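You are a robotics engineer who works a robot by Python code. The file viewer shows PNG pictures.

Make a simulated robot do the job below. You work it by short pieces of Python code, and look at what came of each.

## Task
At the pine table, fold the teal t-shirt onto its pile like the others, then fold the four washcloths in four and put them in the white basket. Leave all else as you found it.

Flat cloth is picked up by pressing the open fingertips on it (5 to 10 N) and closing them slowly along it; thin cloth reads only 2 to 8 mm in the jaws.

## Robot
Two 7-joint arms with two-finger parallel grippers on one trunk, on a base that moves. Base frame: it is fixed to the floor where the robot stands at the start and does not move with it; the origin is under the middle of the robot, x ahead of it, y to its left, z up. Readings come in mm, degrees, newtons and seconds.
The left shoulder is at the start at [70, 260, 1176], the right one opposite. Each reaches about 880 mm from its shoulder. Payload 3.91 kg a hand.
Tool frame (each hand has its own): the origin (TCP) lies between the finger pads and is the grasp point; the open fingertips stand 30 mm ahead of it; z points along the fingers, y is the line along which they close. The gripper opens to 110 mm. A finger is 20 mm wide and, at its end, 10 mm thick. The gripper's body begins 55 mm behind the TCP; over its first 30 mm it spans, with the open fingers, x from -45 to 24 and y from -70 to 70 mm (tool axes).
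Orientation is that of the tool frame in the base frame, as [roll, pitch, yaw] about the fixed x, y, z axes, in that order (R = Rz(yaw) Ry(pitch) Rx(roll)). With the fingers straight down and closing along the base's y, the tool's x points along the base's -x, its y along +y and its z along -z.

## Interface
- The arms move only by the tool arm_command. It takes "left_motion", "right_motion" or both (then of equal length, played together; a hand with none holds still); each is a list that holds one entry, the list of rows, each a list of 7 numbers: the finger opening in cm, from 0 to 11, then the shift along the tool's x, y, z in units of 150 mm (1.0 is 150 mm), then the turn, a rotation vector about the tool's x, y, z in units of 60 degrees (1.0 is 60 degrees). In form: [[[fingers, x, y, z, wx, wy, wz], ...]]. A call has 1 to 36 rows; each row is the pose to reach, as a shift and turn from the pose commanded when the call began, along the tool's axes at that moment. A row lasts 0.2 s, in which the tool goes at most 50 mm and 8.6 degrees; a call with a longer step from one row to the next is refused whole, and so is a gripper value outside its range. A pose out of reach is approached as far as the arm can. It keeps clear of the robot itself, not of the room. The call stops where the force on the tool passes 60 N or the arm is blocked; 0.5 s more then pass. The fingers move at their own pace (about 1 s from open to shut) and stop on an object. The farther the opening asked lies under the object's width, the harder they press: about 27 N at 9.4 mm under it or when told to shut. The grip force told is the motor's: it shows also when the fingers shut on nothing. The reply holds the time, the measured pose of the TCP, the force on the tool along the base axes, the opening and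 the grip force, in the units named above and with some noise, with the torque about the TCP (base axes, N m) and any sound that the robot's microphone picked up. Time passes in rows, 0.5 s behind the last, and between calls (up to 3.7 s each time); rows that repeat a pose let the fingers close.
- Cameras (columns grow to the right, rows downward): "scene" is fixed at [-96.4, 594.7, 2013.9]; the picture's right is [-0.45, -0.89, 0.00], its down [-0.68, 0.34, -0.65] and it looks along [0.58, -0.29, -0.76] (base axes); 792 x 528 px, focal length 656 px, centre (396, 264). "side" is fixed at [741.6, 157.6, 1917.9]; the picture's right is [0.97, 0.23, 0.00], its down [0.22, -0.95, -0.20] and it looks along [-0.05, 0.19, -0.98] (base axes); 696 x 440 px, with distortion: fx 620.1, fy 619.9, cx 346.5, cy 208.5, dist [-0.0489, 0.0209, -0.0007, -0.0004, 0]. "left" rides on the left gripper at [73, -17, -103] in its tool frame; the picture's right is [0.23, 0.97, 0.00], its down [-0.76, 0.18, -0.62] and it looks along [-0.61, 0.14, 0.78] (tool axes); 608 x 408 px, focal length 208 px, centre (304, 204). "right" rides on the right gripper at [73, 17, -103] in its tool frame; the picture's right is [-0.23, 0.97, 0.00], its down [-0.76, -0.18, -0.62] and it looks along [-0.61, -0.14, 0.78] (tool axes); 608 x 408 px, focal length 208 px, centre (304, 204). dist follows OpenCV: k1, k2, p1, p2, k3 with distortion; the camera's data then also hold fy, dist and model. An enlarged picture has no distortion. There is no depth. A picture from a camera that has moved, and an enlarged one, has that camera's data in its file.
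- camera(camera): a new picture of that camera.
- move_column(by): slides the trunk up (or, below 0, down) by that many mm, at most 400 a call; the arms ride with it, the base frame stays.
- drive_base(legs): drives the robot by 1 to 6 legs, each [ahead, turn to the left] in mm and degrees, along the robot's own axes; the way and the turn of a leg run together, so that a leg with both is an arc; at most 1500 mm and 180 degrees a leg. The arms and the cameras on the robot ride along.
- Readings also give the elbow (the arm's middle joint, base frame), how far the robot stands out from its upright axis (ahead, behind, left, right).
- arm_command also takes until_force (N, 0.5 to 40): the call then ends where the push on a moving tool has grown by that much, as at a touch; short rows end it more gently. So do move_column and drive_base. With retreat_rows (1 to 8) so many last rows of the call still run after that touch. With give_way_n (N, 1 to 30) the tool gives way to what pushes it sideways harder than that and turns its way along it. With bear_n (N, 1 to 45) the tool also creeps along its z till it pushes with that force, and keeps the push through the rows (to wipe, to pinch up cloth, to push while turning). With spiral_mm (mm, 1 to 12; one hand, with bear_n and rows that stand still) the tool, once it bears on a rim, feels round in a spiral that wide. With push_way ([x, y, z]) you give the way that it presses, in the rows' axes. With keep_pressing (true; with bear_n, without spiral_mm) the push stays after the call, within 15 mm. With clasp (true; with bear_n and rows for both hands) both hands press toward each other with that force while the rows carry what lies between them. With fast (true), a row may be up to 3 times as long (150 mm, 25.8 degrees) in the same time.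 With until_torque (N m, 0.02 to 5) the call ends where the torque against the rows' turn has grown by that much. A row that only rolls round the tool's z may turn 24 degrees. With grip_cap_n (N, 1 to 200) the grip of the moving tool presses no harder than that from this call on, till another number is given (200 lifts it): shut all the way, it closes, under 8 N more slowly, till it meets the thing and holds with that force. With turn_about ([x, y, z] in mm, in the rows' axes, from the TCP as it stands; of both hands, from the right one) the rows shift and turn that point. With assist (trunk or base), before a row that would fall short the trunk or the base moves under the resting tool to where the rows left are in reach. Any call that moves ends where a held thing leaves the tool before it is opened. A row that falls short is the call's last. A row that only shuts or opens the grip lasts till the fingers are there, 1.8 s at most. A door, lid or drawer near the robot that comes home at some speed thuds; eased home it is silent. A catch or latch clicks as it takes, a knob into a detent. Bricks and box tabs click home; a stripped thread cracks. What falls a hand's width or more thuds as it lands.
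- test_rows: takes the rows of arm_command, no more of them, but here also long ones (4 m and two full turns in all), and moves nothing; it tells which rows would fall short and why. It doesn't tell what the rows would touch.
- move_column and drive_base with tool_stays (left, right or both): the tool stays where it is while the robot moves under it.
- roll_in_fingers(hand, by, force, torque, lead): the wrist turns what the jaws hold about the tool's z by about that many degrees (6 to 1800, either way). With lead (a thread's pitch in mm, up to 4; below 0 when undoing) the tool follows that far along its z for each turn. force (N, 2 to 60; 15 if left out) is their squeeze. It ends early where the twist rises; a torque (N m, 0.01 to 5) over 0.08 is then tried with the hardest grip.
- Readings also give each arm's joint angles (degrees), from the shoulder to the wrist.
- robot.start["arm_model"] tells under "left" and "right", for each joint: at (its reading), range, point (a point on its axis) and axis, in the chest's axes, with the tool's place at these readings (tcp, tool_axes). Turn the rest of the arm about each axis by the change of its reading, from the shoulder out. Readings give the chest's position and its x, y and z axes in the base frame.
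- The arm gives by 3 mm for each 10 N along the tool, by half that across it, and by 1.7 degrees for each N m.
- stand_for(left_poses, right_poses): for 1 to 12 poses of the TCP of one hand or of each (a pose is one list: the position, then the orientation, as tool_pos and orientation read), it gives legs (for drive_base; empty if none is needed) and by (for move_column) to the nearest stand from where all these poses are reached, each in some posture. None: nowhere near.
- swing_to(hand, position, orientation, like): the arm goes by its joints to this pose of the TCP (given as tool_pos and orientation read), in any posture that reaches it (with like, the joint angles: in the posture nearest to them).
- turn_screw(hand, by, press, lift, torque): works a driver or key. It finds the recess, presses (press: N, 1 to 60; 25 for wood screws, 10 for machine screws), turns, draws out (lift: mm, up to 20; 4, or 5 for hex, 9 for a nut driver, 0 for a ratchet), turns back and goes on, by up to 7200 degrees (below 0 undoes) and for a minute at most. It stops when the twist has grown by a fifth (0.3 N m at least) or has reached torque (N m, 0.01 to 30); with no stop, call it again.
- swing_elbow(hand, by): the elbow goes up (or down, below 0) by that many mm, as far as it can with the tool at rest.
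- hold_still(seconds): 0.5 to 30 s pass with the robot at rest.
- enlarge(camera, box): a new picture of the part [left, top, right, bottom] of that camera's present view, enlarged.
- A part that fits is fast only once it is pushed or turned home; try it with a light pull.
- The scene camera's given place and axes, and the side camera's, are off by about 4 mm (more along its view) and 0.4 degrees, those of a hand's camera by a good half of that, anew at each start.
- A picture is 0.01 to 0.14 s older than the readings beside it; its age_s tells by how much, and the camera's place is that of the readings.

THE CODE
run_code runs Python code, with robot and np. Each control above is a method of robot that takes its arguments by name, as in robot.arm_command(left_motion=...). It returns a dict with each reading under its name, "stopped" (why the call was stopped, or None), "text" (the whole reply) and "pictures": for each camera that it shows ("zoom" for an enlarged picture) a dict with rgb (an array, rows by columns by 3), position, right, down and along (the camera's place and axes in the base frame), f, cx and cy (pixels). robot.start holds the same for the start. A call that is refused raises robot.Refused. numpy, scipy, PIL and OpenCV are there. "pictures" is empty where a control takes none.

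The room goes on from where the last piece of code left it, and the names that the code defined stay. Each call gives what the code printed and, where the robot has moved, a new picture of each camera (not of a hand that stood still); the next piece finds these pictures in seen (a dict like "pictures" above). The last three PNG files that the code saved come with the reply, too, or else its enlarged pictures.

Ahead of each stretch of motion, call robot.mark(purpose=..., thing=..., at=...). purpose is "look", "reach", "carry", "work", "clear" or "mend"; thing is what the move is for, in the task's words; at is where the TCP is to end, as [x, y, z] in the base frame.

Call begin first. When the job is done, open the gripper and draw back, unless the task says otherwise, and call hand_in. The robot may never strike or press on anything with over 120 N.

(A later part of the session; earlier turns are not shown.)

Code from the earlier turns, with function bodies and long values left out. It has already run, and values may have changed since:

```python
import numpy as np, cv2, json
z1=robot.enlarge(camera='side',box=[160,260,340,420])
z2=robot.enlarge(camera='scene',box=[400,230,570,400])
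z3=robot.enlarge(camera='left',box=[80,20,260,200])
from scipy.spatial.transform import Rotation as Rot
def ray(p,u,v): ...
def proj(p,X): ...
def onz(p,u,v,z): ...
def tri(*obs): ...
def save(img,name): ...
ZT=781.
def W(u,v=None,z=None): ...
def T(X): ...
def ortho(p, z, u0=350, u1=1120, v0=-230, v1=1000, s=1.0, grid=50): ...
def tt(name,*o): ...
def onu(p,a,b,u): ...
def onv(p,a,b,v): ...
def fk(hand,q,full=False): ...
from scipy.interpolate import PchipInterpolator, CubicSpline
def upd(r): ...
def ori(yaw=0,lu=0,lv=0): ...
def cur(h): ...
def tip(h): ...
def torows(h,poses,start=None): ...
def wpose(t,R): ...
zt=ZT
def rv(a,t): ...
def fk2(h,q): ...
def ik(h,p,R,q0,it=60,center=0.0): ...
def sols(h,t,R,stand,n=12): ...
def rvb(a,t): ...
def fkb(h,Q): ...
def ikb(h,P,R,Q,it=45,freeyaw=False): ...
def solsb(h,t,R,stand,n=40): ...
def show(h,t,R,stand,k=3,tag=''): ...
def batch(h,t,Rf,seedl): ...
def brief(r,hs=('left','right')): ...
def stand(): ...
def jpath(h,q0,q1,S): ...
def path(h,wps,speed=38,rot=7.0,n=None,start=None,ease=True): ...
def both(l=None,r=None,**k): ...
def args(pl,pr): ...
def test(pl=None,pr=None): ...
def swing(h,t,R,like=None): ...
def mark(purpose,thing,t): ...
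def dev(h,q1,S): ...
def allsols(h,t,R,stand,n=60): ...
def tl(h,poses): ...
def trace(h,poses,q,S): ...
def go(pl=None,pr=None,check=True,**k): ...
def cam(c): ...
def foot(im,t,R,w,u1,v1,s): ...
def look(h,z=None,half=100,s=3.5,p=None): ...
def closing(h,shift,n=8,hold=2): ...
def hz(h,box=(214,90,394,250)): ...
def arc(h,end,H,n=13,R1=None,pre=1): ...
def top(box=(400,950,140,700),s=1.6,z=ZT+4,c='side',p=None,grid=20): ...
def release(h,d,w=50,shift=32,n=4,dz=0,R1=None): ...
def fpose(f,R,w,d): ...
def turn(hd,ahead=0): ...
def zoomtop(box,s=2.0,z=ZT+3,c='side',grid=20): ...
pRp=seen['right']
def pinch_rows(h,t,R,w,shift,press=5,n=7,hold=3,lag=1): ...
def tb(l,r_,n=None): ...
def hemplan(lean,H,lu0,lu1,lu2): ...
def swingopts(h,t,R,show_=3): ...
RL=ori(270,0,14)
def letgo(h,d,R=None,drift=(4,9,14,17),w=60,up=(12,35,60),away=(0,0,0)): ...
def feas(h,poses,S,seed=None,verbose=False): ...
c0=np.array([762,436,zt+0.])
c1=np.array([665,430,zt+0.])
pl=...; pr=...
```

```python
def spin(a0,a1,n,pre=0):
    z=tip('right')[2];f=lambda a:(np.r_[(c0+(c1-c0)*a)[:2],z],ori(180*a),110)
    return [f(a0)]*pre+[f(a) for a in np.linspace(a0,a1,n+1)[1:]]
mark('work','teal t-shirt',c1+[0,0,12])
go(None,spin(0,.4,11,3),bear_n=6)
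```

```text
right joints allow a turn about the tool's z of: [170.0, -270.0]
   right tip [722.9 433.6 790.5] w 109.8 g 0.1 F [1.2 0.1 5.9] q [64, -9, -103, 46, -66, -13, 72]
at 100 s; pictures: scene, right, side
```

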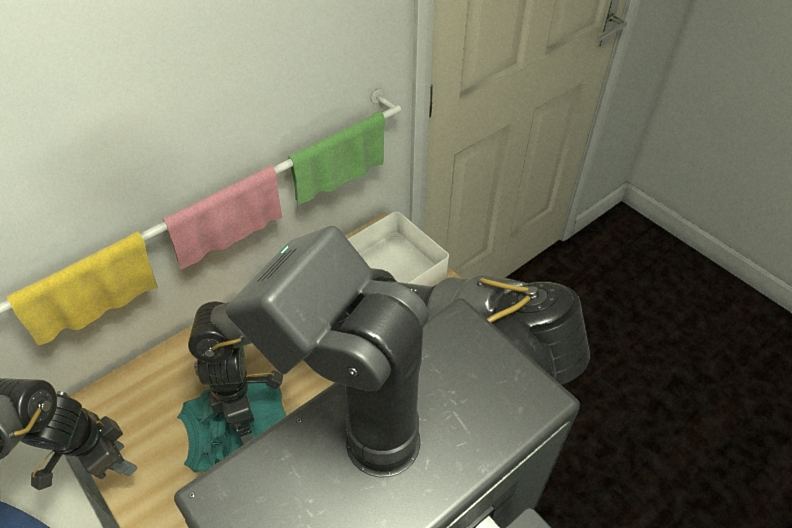

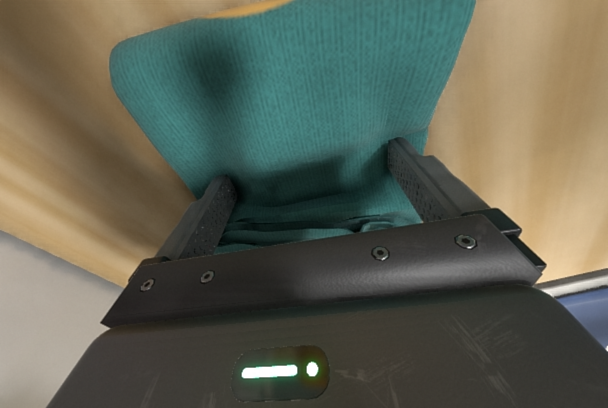

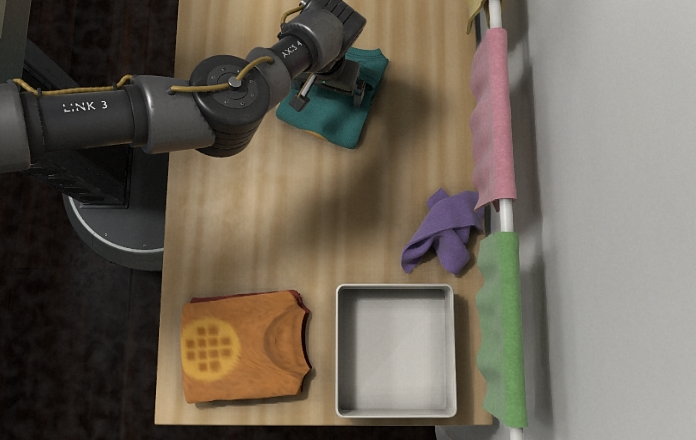

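```python
go(None,spin(.4,1.025,16),bear_n=6)
save(top((480,820,300,580),s=2.5,z=ZT+12),'a.png')
```

```text
right joints allow a turn about the tool's z of: [220.0, -170.0]
   right tip [661.3 428.6 790.6] w 109.8 g 0.1 F [0.1 0.4 4.9] q [73, -8, -128, 71, -52, -5, -12]
at 108 s; pictures: scene, right, side, a.png
```

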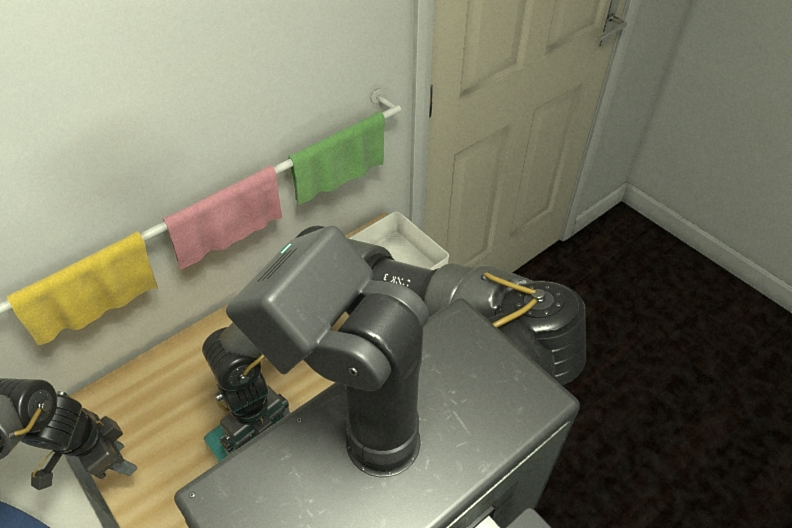

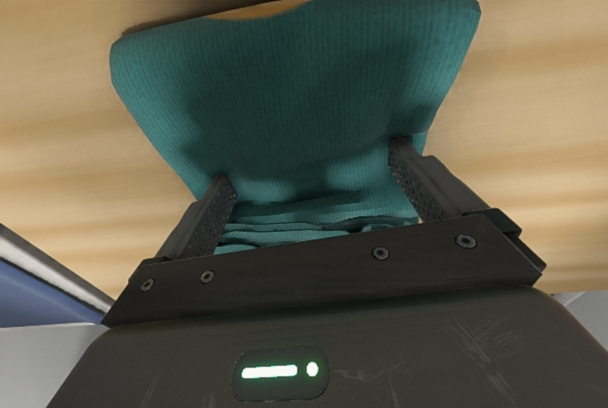

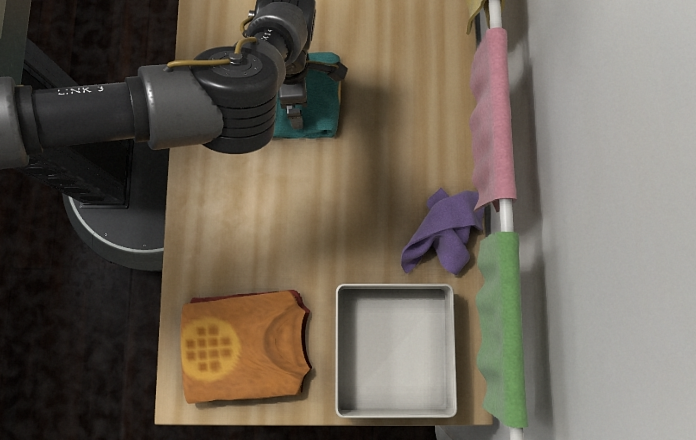

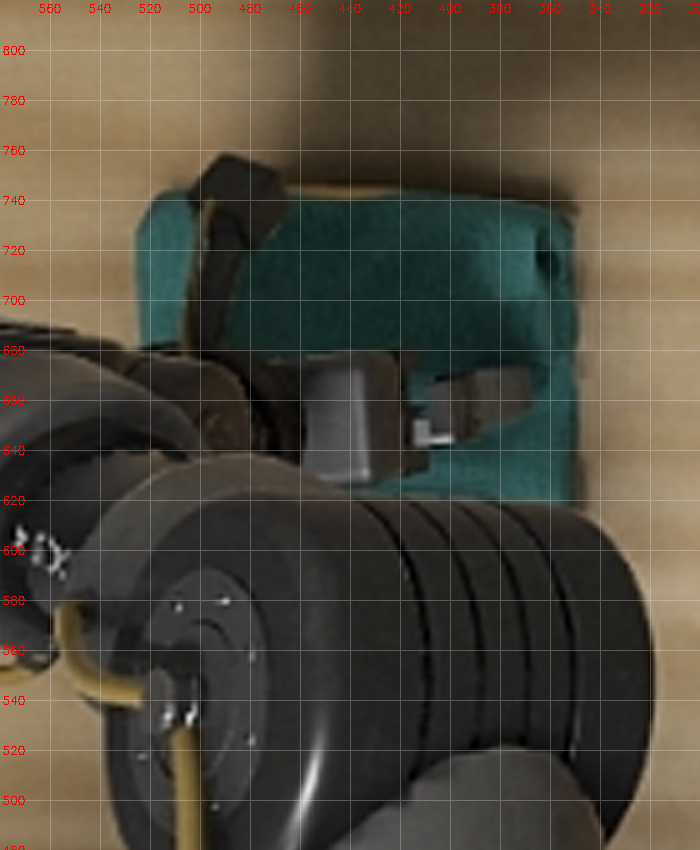

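```python
RL=ori(270,0,14);RR=ori(90,0,-14)
mark('reach','teal t-shirt',[728,366,zt+45])
t=tip('right')
rr=[(t+[0,0,25],ori(184.5),110),([690,390,zt+62],ori(140,0,-7),70),([726,366,zt+48],RR,44)]
l=[([750,640,zt+90],RL,44),([742,590,zt+80],RL,44),([730,500,zt+48],RL,44)]
pr=path('right',rr,start=cur('right')+(110,),rot=7);n=len(pr)
pl=[(tip('left'),RL,44)]*6+path('left',l,n=n-6)
go(pl,pr)
save(np.hstack([hz('left',(150,60,450,260)),hz('right',(150,60,450,260))]),'a.png')
save(np.hstack([look('left',ZT+10),look('right',ZT+10)]),'b.png')
```

```text
left joints allow a turn about the tool's z of: [250.0, -140.0] / right joints allow a turn about the tool's z of: [140.0, -250.0]
   left tip [730.3 499.8 828.7] w 44.1 g 0.1 F [-0.4 -0.3 -0.3] q [67, 15, -101, 74, -56, -9, 56]
   right tip [727.1 367.  826.8] w 44.1 g 0.0 F [-0.2  0.4  0.3] q [66, 14, -98, 73, -58, -10, 54]
at 112 s; pictures: scene, right, left, side, a.png, b.png
```

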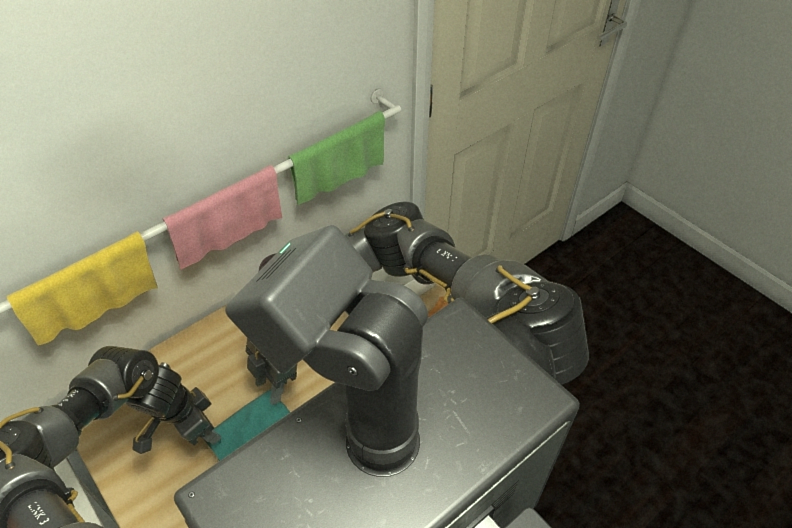

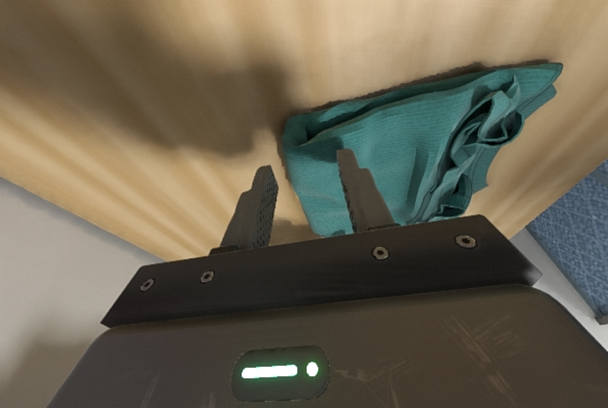

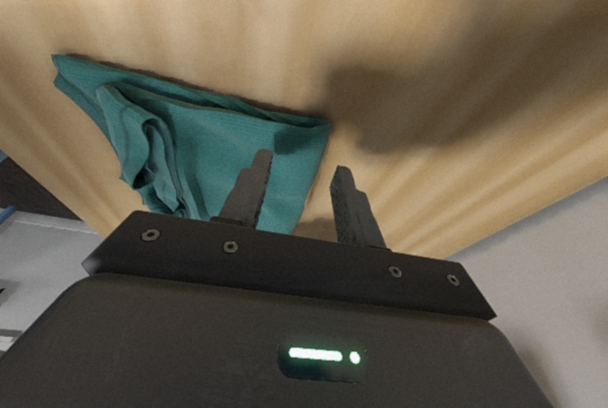

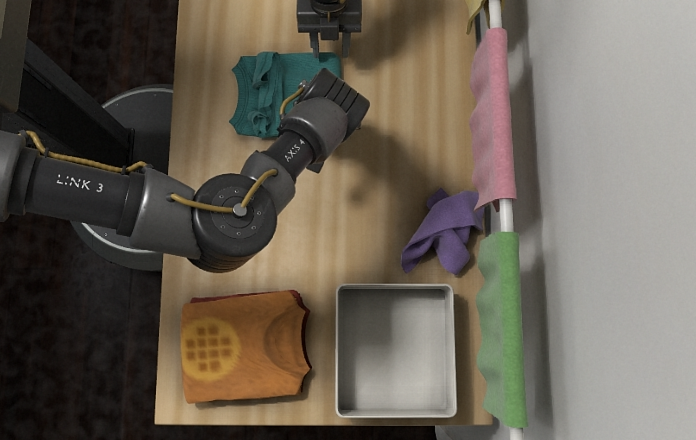

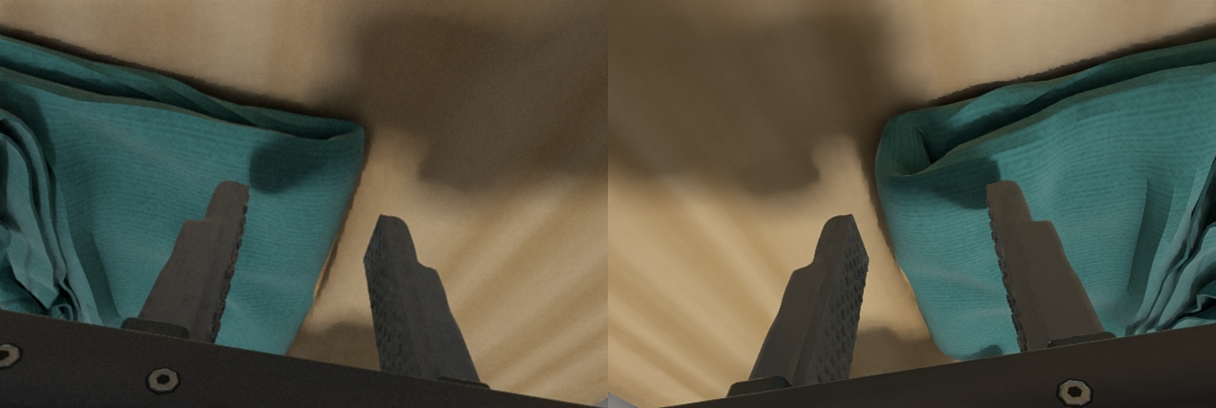

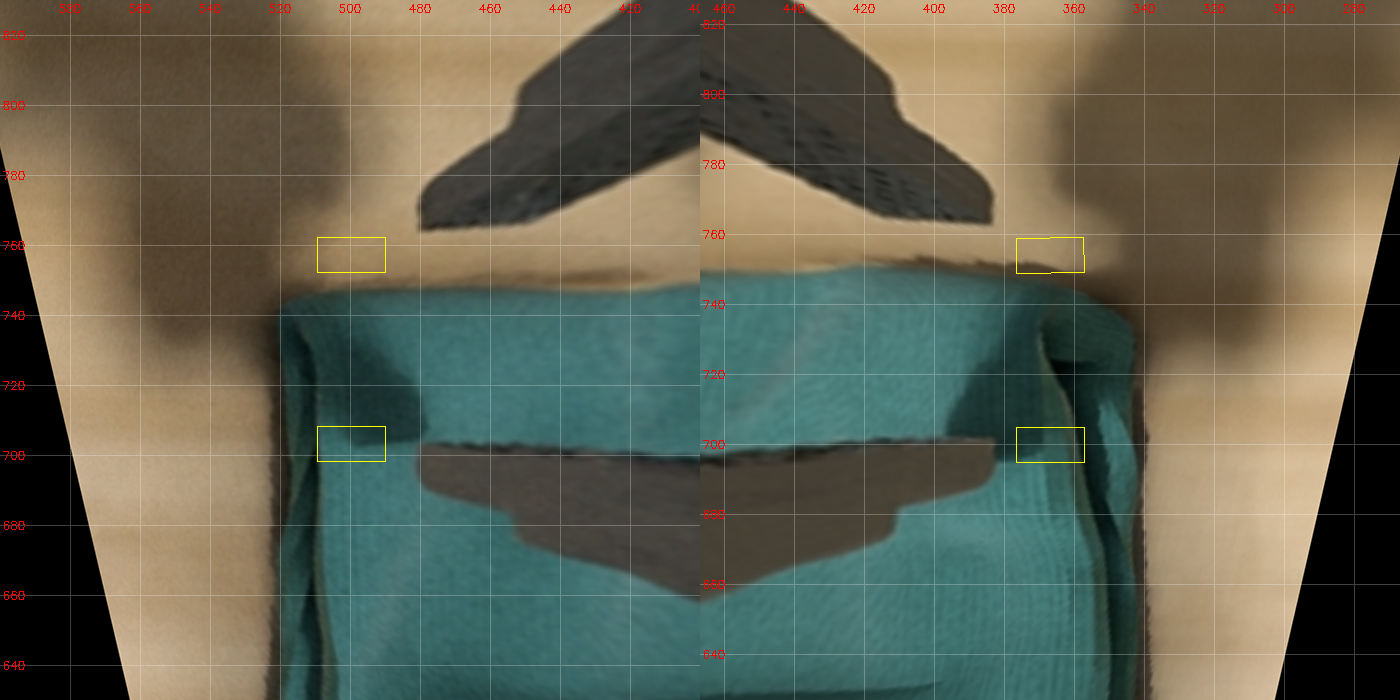

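```python
mark('reach','teal t-shirt',[731,499,zt+9])
go([([731,499,zt+32],RL,44),([731,499,zt+19],RL,44)],[([728,369,zt+32],RR,44),([728,369,zt+19],RR,44)])
mark('work','teal t-shirt',[712,499,zt+9])
go(pinch_rows('left',[731,499,zt+12],RL,44,[-18,0,0],press=4,n=7,hold=3),pinch_rows('right',[728,369,zt+12],RR,44,[-18,0,0],press=4,n=7,hold=3),bear_n=6)
save(np.hstack([hz('left'),hz('right')]),'a.png')
```

```text
left joints allow a turn about the tool's z of: [250.0, -200.0] / right joints allow a turn about the tool's z of: [190.0, -250.0]
   left tip [731.  499.  800.1] w 44.1 g 0.0 F [-0.3 -0.4  0. ] q [65, 13, -102, 69, -53, -9, 53]
   right tip [728.3 368.8 800.3] w 44.1 g 0.0 F [ 0.2 -0.   0.8] q [63, 13, -99, 68, -54, -10, 51]
   left joints allow a turn about the tool's z of: [250.0, -190.0] / right joints allow a turn about the tool's z of: [190.0, -250.0]
   left tip [714.7 496.8 790.1] w 8.7 g 7.7 F [ 1.7 -1.2  6.2] q [63, 14, -102, 72, -51, -11, 52]
   right tip [710.8 371.1 789.7] w 9.0 g 8.9 F [1.6 0.4 6.2] q [62, 13, -99, 70, -54, -12, 51]
at 122 s; pictures: scene, right, left, side, a.png
```

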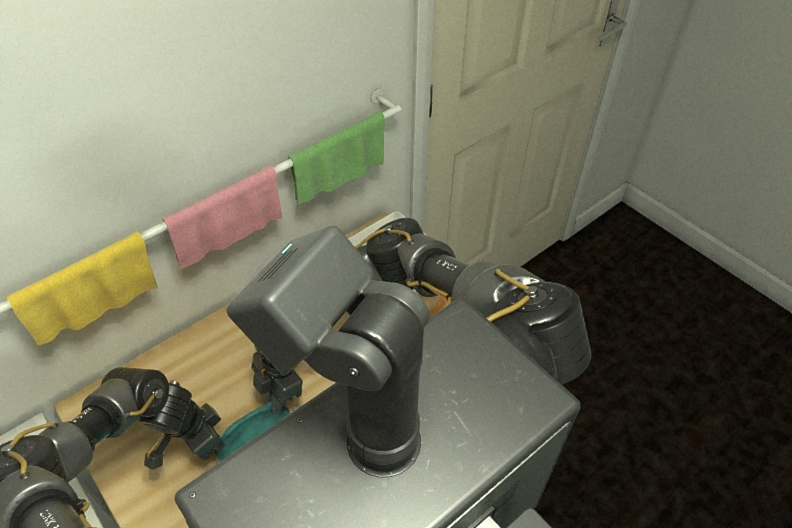

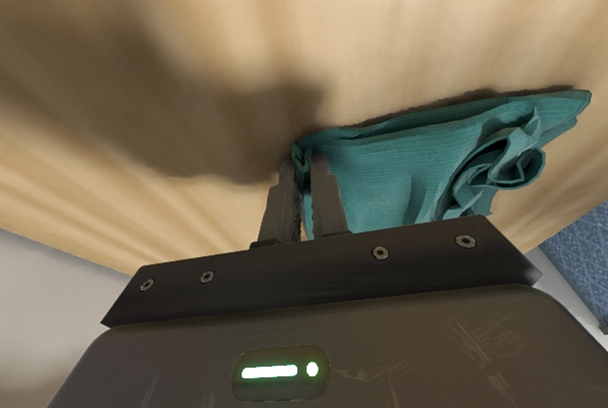

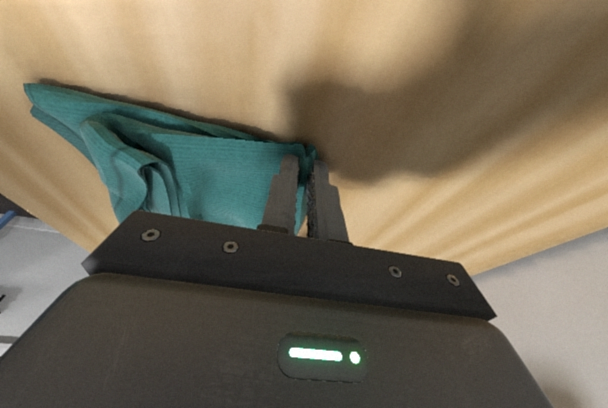

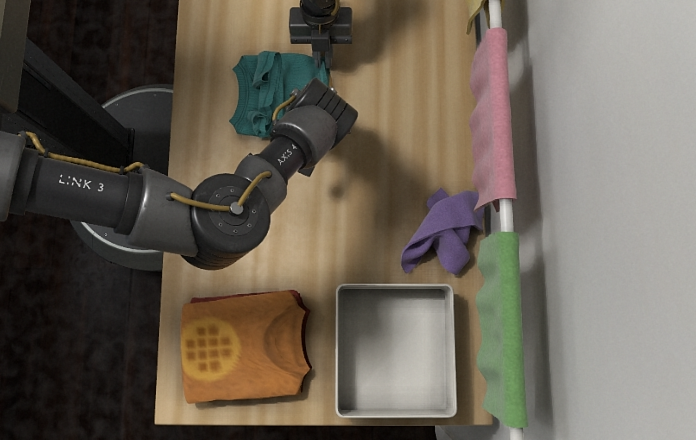

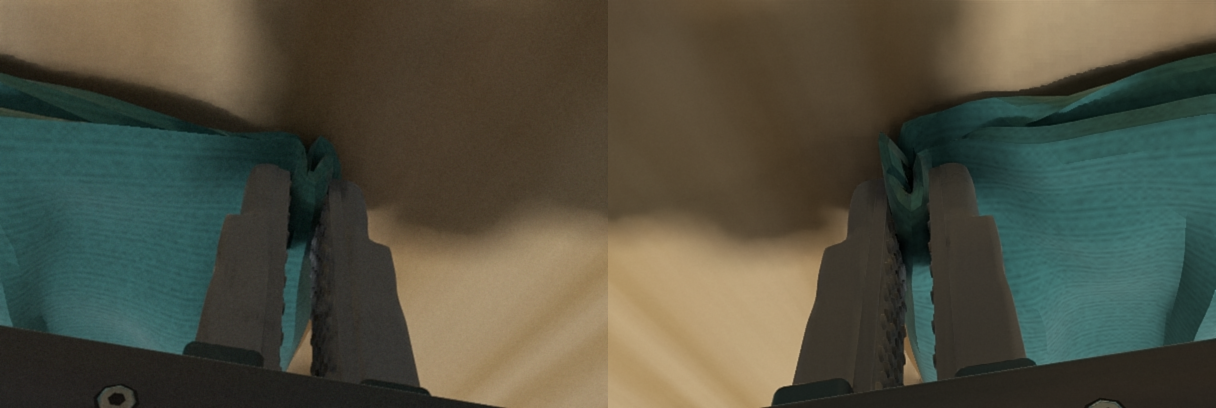

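```python
mark('carry','teal t-shirt',[640,500,zt+245])
tl_,tr_=tip('left'),tip('right')
l=[([708,499,zt+50],RL,0),([670,501,zt+150],RL,0),([640,501,zt+245],RL,0)]
rr=[([705,369,zt+50],RR,0),([669,368,zt+150],RR,0),([640,368,zt+245],RR,0)]
pl,pr=both(l,rr,speed=26)
go([(tl_,RL,0)]+pl,[(tr_,RR,0)]+pr)
save(np.hstack([hz('left',(150,20,450,260)),hz('right',(150,20,450,260))]),'a.png')
```

```text
left joints allow a turn about the tool's z of: [270.0, -80.0] / right joints allow a turn about the tool's z of: [80.0, -270.0]
   left tip [ 639.8  499.7 1021.7] w 8.1 g 6.5 F [-0.1 -1.6 -0.5] q [88, 22, -98, 117, -69, -7, 94]
   right tip [ 639.3  368.3 1023. ] w 8.7 g 8.0 F [-0.   0.8  0. ] q [88, 20, -99, 116, -69, -6, 93]
at 125 s; pictures: scene, right, left, side, a.png
```

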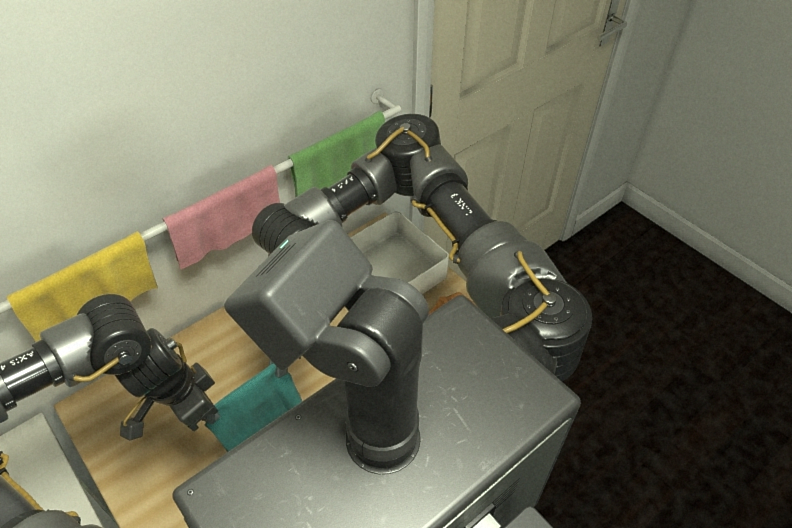

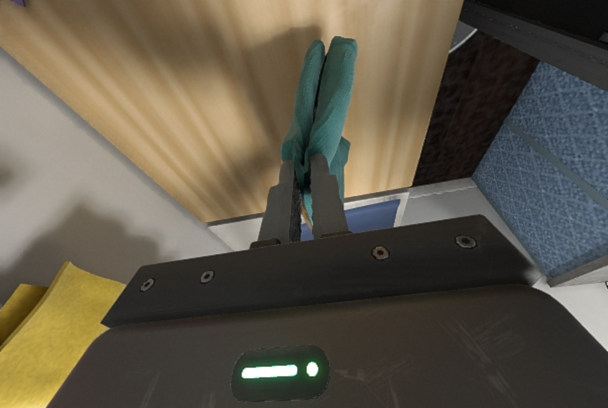

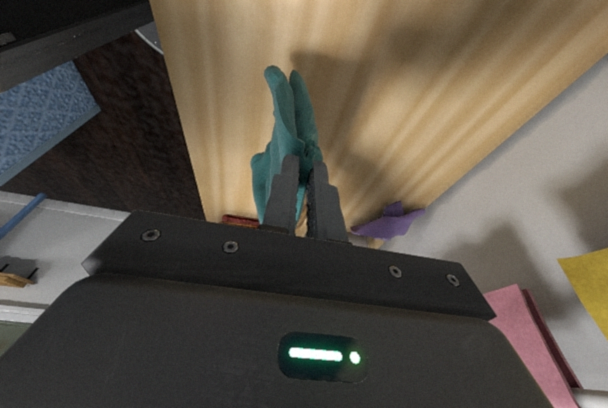

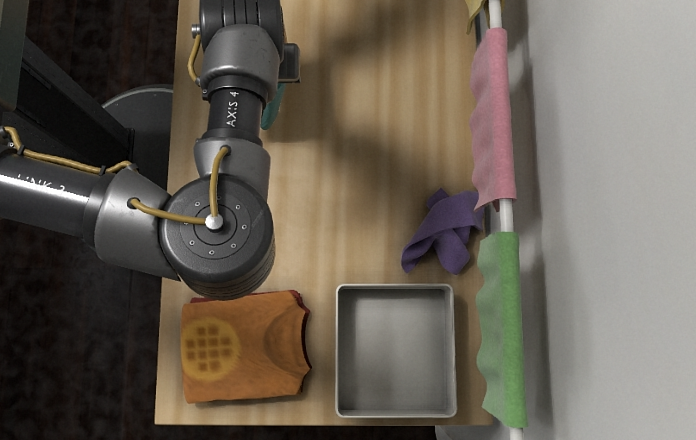

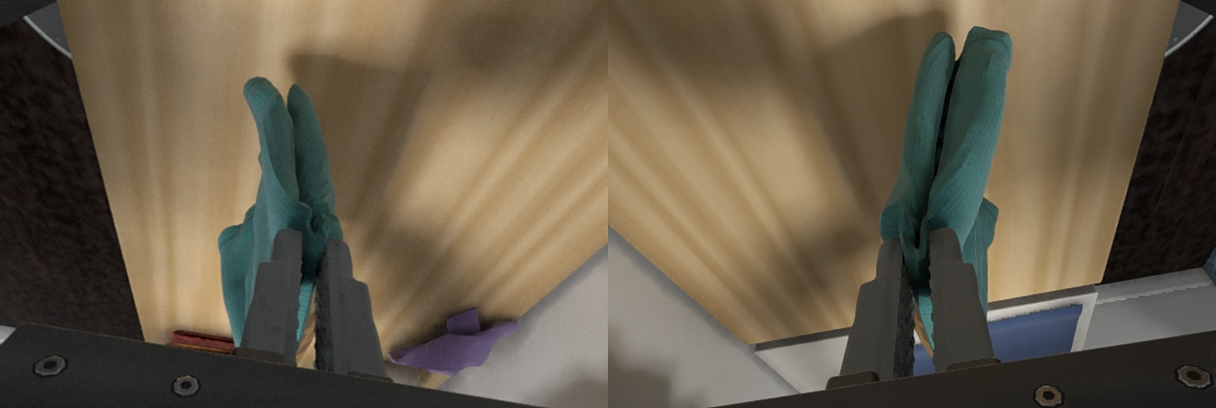

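```python
zz1=z1['pictures']['zoom'];zz2=z2['pictures']['zoom'];zz3=z3['pictures']['zoom']
tt('near right',(zz1,178,394),(zz2,516,342),(pRp,378,83))
tt('near left',(zz1,165,121),(zz3,347,97),(pRp,303,243))
tt('collar l',(zz1,500,140),(pRp,33,160))
tt('collar r',(zz1,511,297),(zz2,257,207))
tt('shoulder l',(zz1,460,86),(pRp,68,215))
tt('shoulder r',(zz1,485,365),(zz2,316,194))
tt('print',(zz1,250,225),(pRp,292,162))
mark('carry','teal t-shirt',[690,30,zt+245])
turn(-45,140)
```

```text
near right [ 485. -137.  814.] [2.8, 1.4, 4.1]
near left [466.  33. 808.] [2.4, 2.8, 4.1]
collar l [688.  21. 809.] [3.9, 3.9]
collar r [693. -76. 813.] [1.5, 1.5]
shoulder l [663.  55. 818.] [4.3, 4.3]
shoulder r [ 676. -119.  810.] [2.8, 2.8]
print [503. -34. 737.] [6.9, 6.9]
   left tip [ 665.4   88.6 1022.8] w 8.1 g 5.8 F [-1.1 -0.8 -0.5] q [88, 22, -98, 117, -69, -7, 94]
   right tip [ 574.3   -6.  1024. ] w 8.4 g 8.2 F [ 0.6  0.5 -0.2] q [88, 20, -98, 116, -69, -7, 94]
[ 308.3  337.3 1362.2  -44.3]
at 130 s; pictures: scene, right, left, side
```

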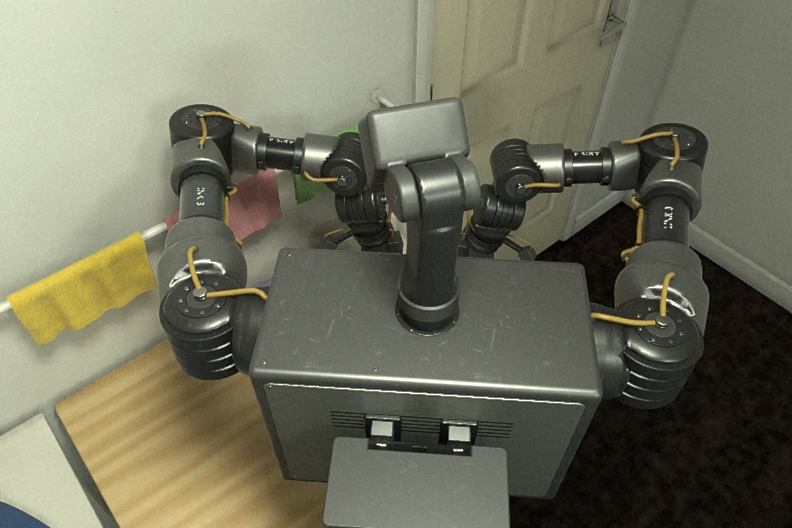

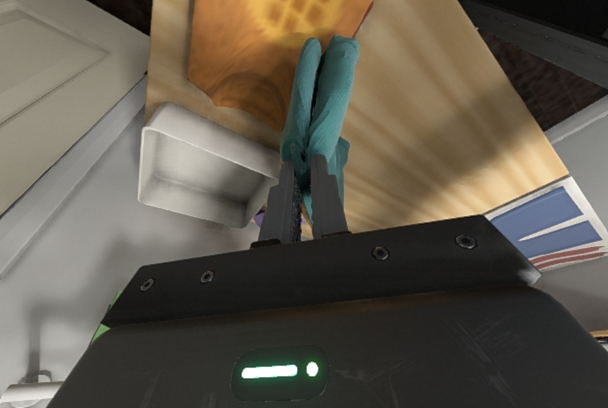

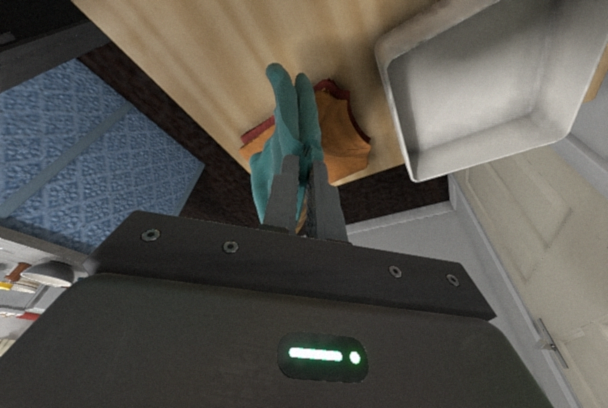

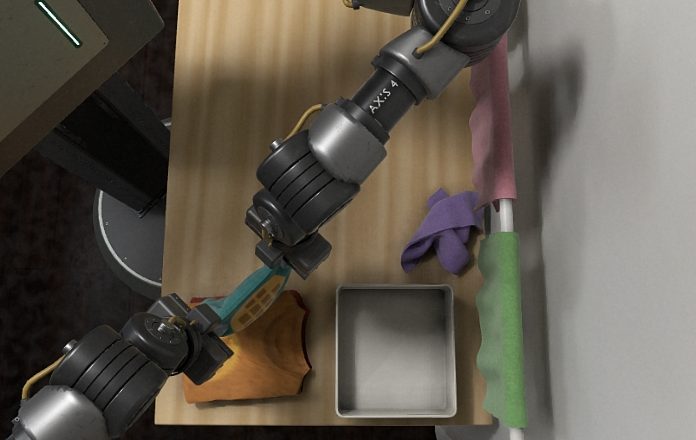

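```python
def pairpose(c,yaw,half,lu=0,lean=14,w=0):
    Rz=Rot.from_euler('z',yaw,degrees=True).as_matrix();c=np.array(c,float)
    return (c+Rz@[0,half,0],Rz@ori(270,lu,lean),w),(c-Rz@[0,half,0],Rz@ori(90,lu,-lean),w)
def pairpath(wps,speed=30,rot=6,n=None):
    "waypoints (u,v,z,yaw,half,lu,lean,w), the first being the present one"
    A=np.array(wps,float);D=np.diff(A,axis=0)
    seg=np.maximum.reduce([(np.linalg.norm(D[:,:3],axis=1)+np.abs(np.radians(D[:,3]))*A[1:,4]*.6+np.abs(D[:,4]))/speed,np.linalg.norm(D[:,[3,5,6]],axis=1)/rot,np.full(len(D),.4)])
    s=np.r_[0,np.cumsum(seg)];f=PchipInterpolator(s,A);N=n or int(np.ceil(s[-1]*1.1))+1
    vv=np.minimum(1,np.minimum((np.arange(N)+1)/2.0,(N-np.arange(N))/2.0));a=np.cumsum(vv)/vv.sum()
    P=[pairpose(x[:3],*x[3:]) for x in f(np.minimum(a*s[-1],s[-1]))]
    return [p[0] for p in P],[p[1] for p in P]
def pairnow(lu=0,lean=14,w=0):
    a,b=tip('left'),tip('right');d=a-b
    return list((a+b)/2)+[np.degrees(np.arctan2(-d[0],d[1])),np.linalg.norm(d[:2])/2,lu,lean,w]
vl=lambda u:-38+(u-582)*np.tan(np.radians(4.5))
now=pairnow();print(np.round(now,1))
for lu in (-20,-10,0):
    wp=[now,[700,vl(700),1005,4.5,66,-8,14,0],[690,vl(690),975,4.5,66,-8,14,0],[590,vl(590),920,4.5,66,-8,14,0],[522,vl(522),836,4.5,66,lu,14,0],[500,vl(500),880,4.5,66,lu,14,0]]
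    test(*pairpath(wp))
```

```text
[ 619.8   41.3 1023.4  -43.9   65.7    0.    14.     0. ]
TEST 22 left hand would fall short: row 19, 20, 21, 22 (row 19: the arm would meet the robot's body; short by 7.0 mm and 1.0 degrees; another posture of the arm reaches the last pose; with assist the robot looks for a place from which the rows are in reach)
TEST 22 every row is in reach
TEST 22 every row is in reach
at 134 s; pictures: scene, side
```

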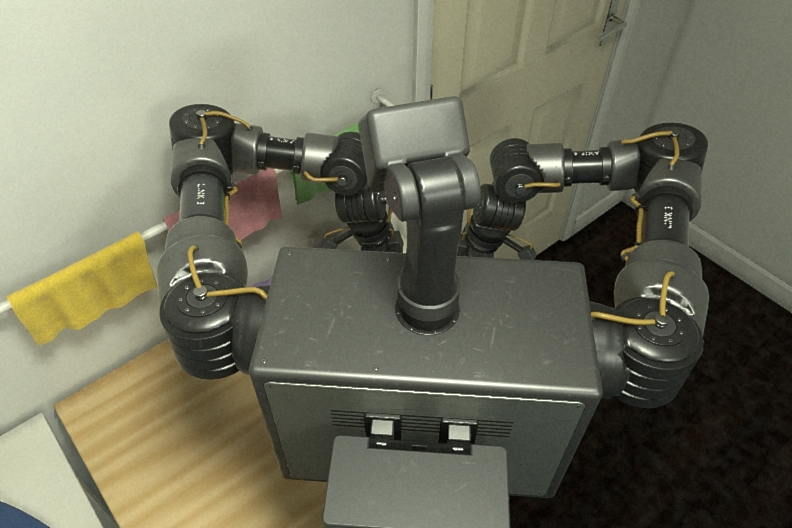

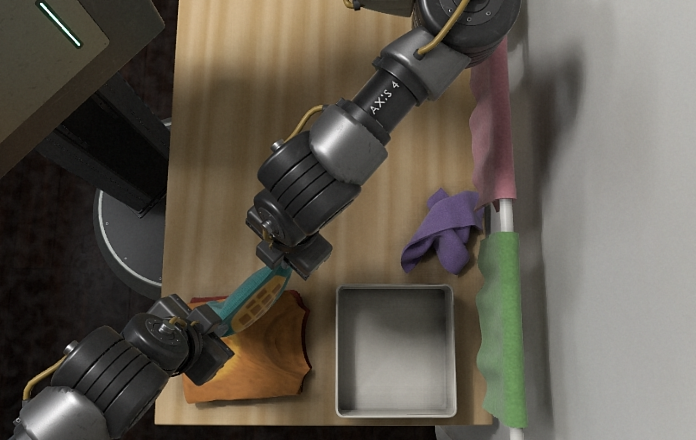

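```python
mark('carry','teal t-shirt',[696,vl(696)+66,1000])
go(*pairpath([now,[696,vl(696),1000,4.5,66,-6,14,0]],speed=26,rot=5.5))
pa=robot.enlarge(camera='left',box=[200,0,420,220])['pictures']['zoom'];pb=robot.enlarge(camera='right',box=[200,0,420,220])['pictures']['zoom'];pc=robot.enlarge(camera='side',box=[240,270,400,420])['pictures']['zoom']
```

```text
left joints allow a turn about the tool's z of: [330.0, -20.0] / right joints allow a turn about the tool's z of: [170.0, -210.0]
   left tip [691.8  36.1 999.7] w 7.8 g 5.1 F [-0.3 -0.7 -0.5] q [91, 10, -108, 110, -70, -20, 147]
   right tip [702.  -95.2 998.2] w 8.4 g 7.6 F [-0.1  0.6 -0.3] q [90, 6, -110, 66, -62, 20, 15]
at 137 s; pictures: scene, right, left, side, 233_zoom.png, 234_zoom.png, 235_zoom.png
```

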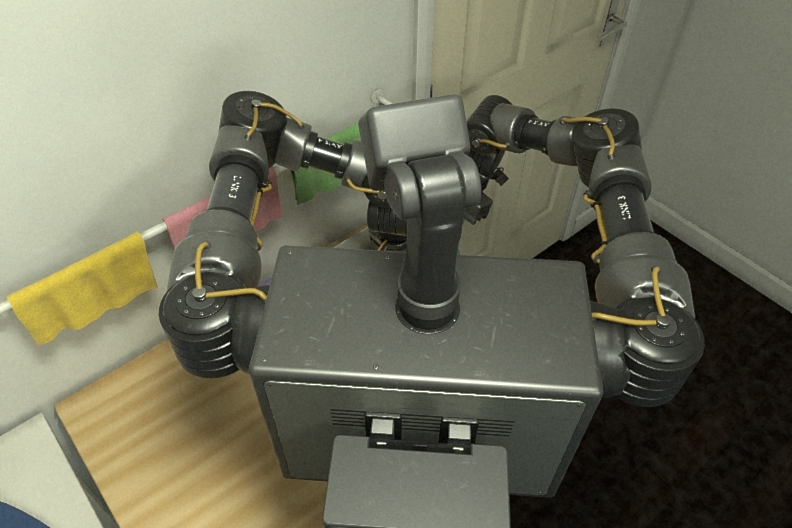

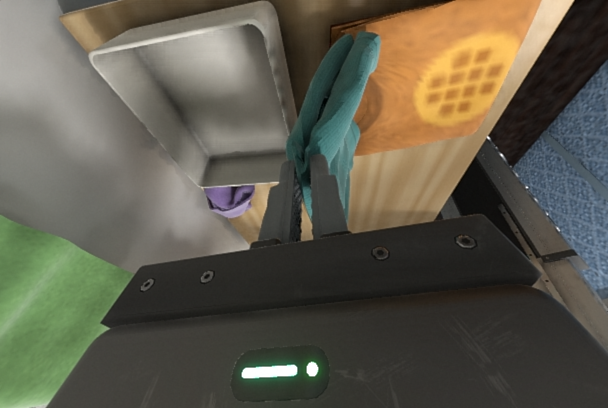

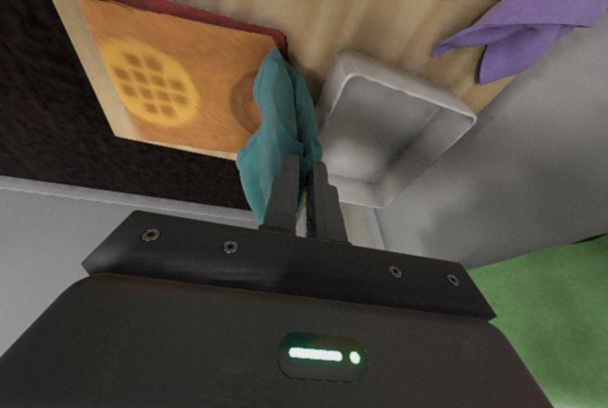

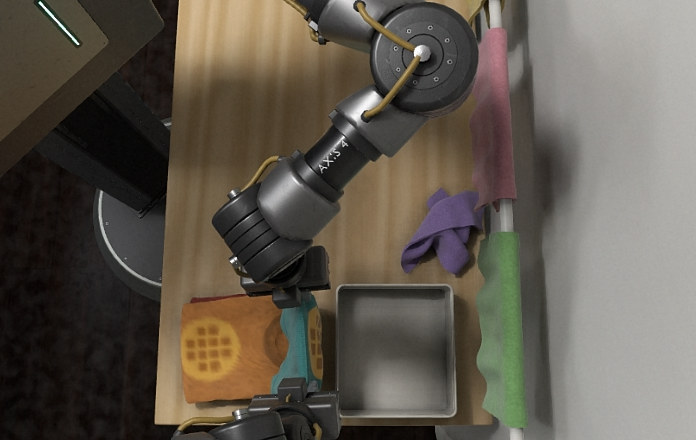

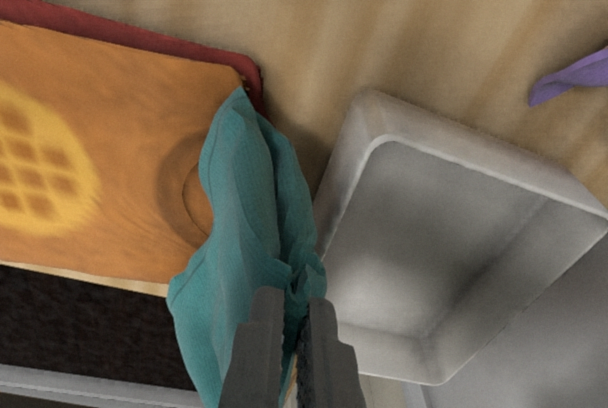

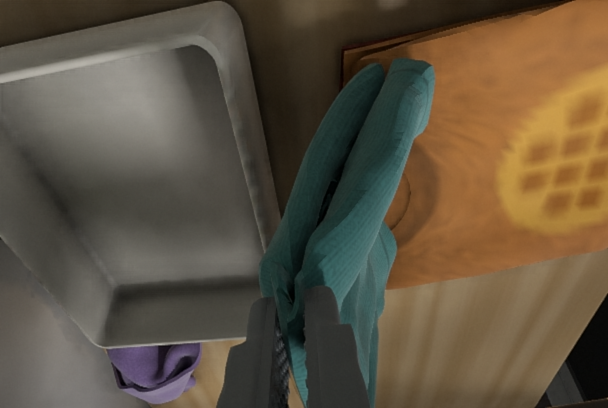

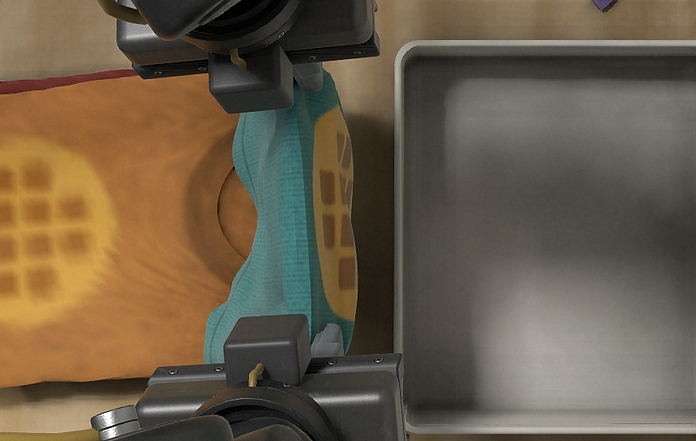

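```python
tt('hem r',(pc,206,335),(pb,432,70))
tt('hem r b',(pc,208,312),(pa,168,285))
tt('hem l',(pc,234,150),(pa,200,165),(pb,396,240))
tt('hem l corner',(pc,240,112),(pa,242,88))
for z in (820,835,850): print(z,'hem r',T(onz(pb,412,60,z)).round(),'shoulder r',T(onz(pb,372,65,z)).round(),'hem l',T(onz(pa,242,88,z)).round(),'sh l',T(onz(pa,262,115,z)).round())
```

```text
hem r [ 622. -104.  784.] [2.9, 2.9]
hem r b [633. -85. 860.] [1.6, 1.6]
hem l [643.   0. 822.] [5.8, 3.6, 3.4]
hem l corner [653.  34. 784.] [11.3, 11.3]
820 hem r [ 638. -122.  820.] shoulder r [ 661. -123.  820.] hem l [663.  49. 820.] sh l [678.  38. 820.]
835 hem r [ 640. -126.  835.] shoulder r [ 662. -127.  835.] hem l [662.  54. 835.] sh l [677.  44. 835.]
850 hem r [ 642. -130.  850.] shoulder r [ 663. -131.  850.] hem l [662.  58. 850.] sh l [676.  49. 850.]
at 137 s; pictures: none, as the robot has not moved
```

```python
now=pairnow(-6)
wp=[now,[740,vl(700),998,4.5,66,-6,14,0],[745,vl(700),972,4.5,66,-6,14,0],[690,vl(690),966,4.5,66,-6,14,0],[610,vl(610),935,4.5,66,-7,14,0]]
mark('carry','teal t-shirt',[610,vl(610)+66,935])
go(*pairpath(wp,speed=20))
pa=robot.enlarge(camera='left',box=[200,0,480,240])['pictures']['zoom'];pb=robot.enlarge(camera='right',box=[130,0,410,240])['pictures']['zoom'];pc=robot.enlarge(camera='side',box=[200,270,360,420])['pictures']['zoom']
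```

```text
left joints allow a turn about the tool's z of: [340.0, -10.0] / right joints allow a turn about the tool's z of: [160.0, -200.0]
   left tip [604.6  29.4 934.8] w 7.8 g 5.5 F [-0.3 -0.8 -0.3] q [82, -4, -111, 105, -73, -28, 158]
   right tip [ 614.7 -102.2  936.1] w 8.4 g 7.0 F [-0.3  0.7  0. ] q [84, 19, -110, 84, -57, 8, 17]
at 142 s; pictures: scene, right, left, side, 239_zoom.png, 240_zoom.png, 241_zoom.png
```

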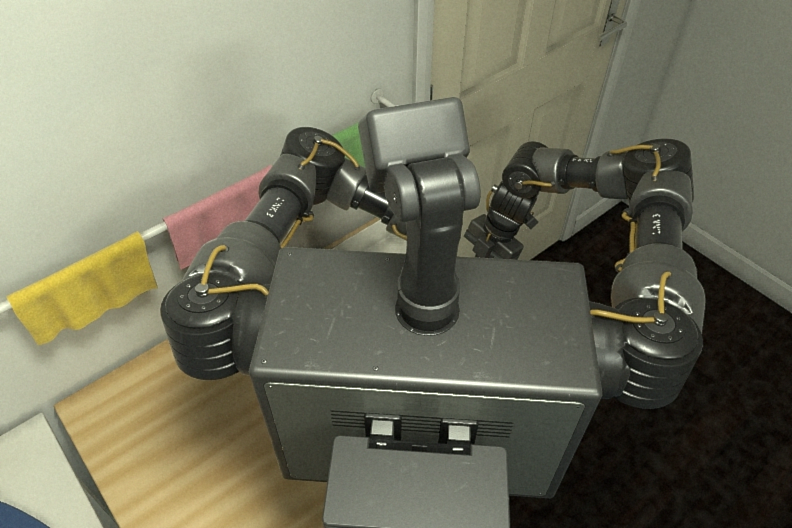

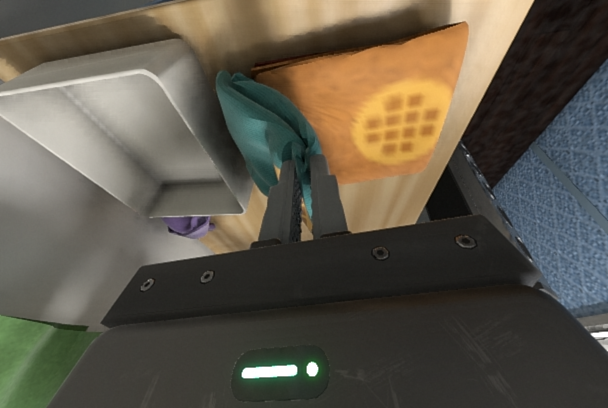

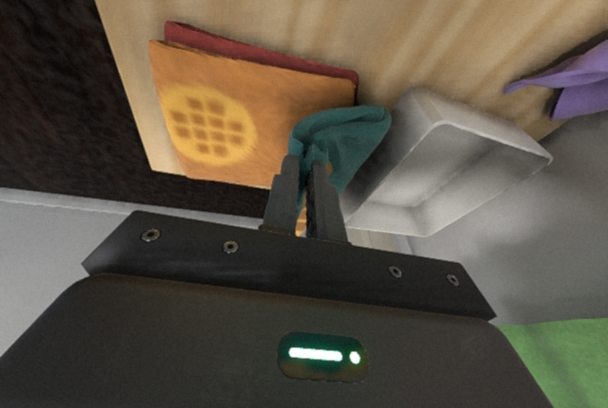

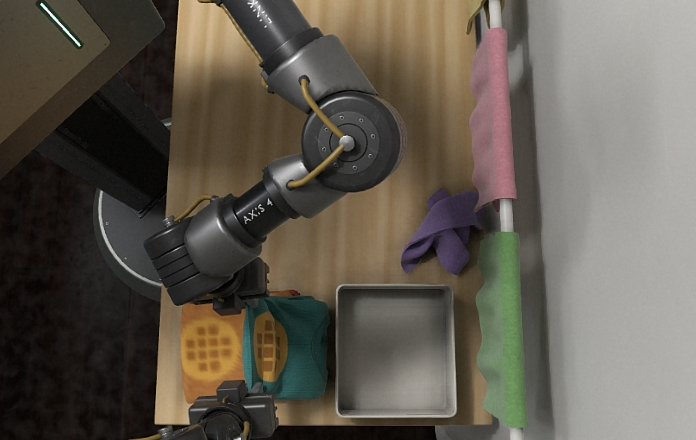

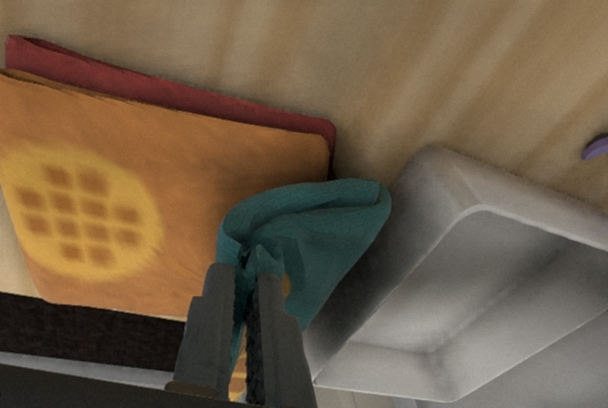

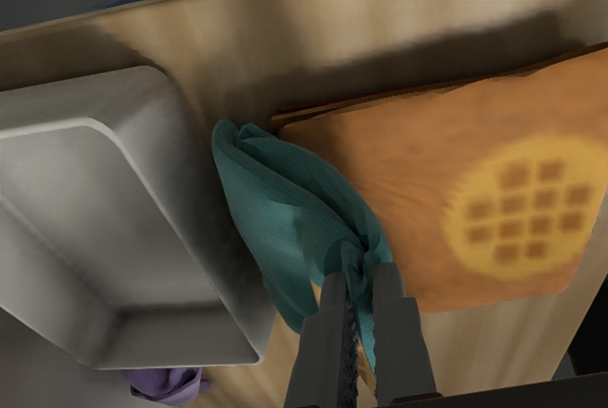

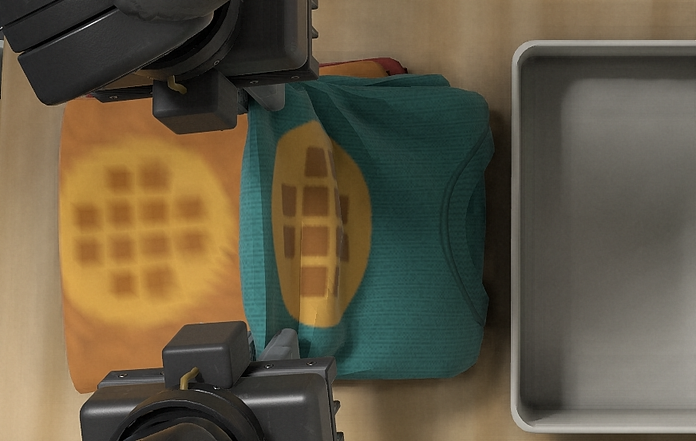

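```python
now=pairnow(-7)
mark('carry','teal t-shirt',[535,vl(535)+66,880])
go(*pairpath([now,[570,vl(570)+2,915,4.5,66,-8,14,0],[535,vl(535)+2,880,4.5,66,-9,14,0]],speed=18))
pa=robot.enlarge(camera='left',box=[200,0,500,240])['pictures']['zoom'];pb=robot.enlarge(camera='right',box=[110,0,410,240])['pictures']['zoom'];pc=robot.enlarge(camera='side',box=[180,270,340,420])['pictures']['zoom']
```

```text
left joints allow a turn about the tool's z of: [340.0, -10.0] / right joints allow a turn about the tool's z of: [170.0, -200.0]
   left tip [529.8  26.1 879.9] w 7.8 g 5.4 F [-0.1 -1.  -0.3] q [74, -16, -117, 96, -74, -34, 163]
   right tip [ 540.4 -105.4  879.9] w 8.4 g 7.6 F [0.1 0.6 0.1] q [78, 29, -112, 94, -50, -1, 14]
at 144 s; pictures: scene, right, left, side, 245_zoom.png, 246_zoom.png, 247_zoom.png
```

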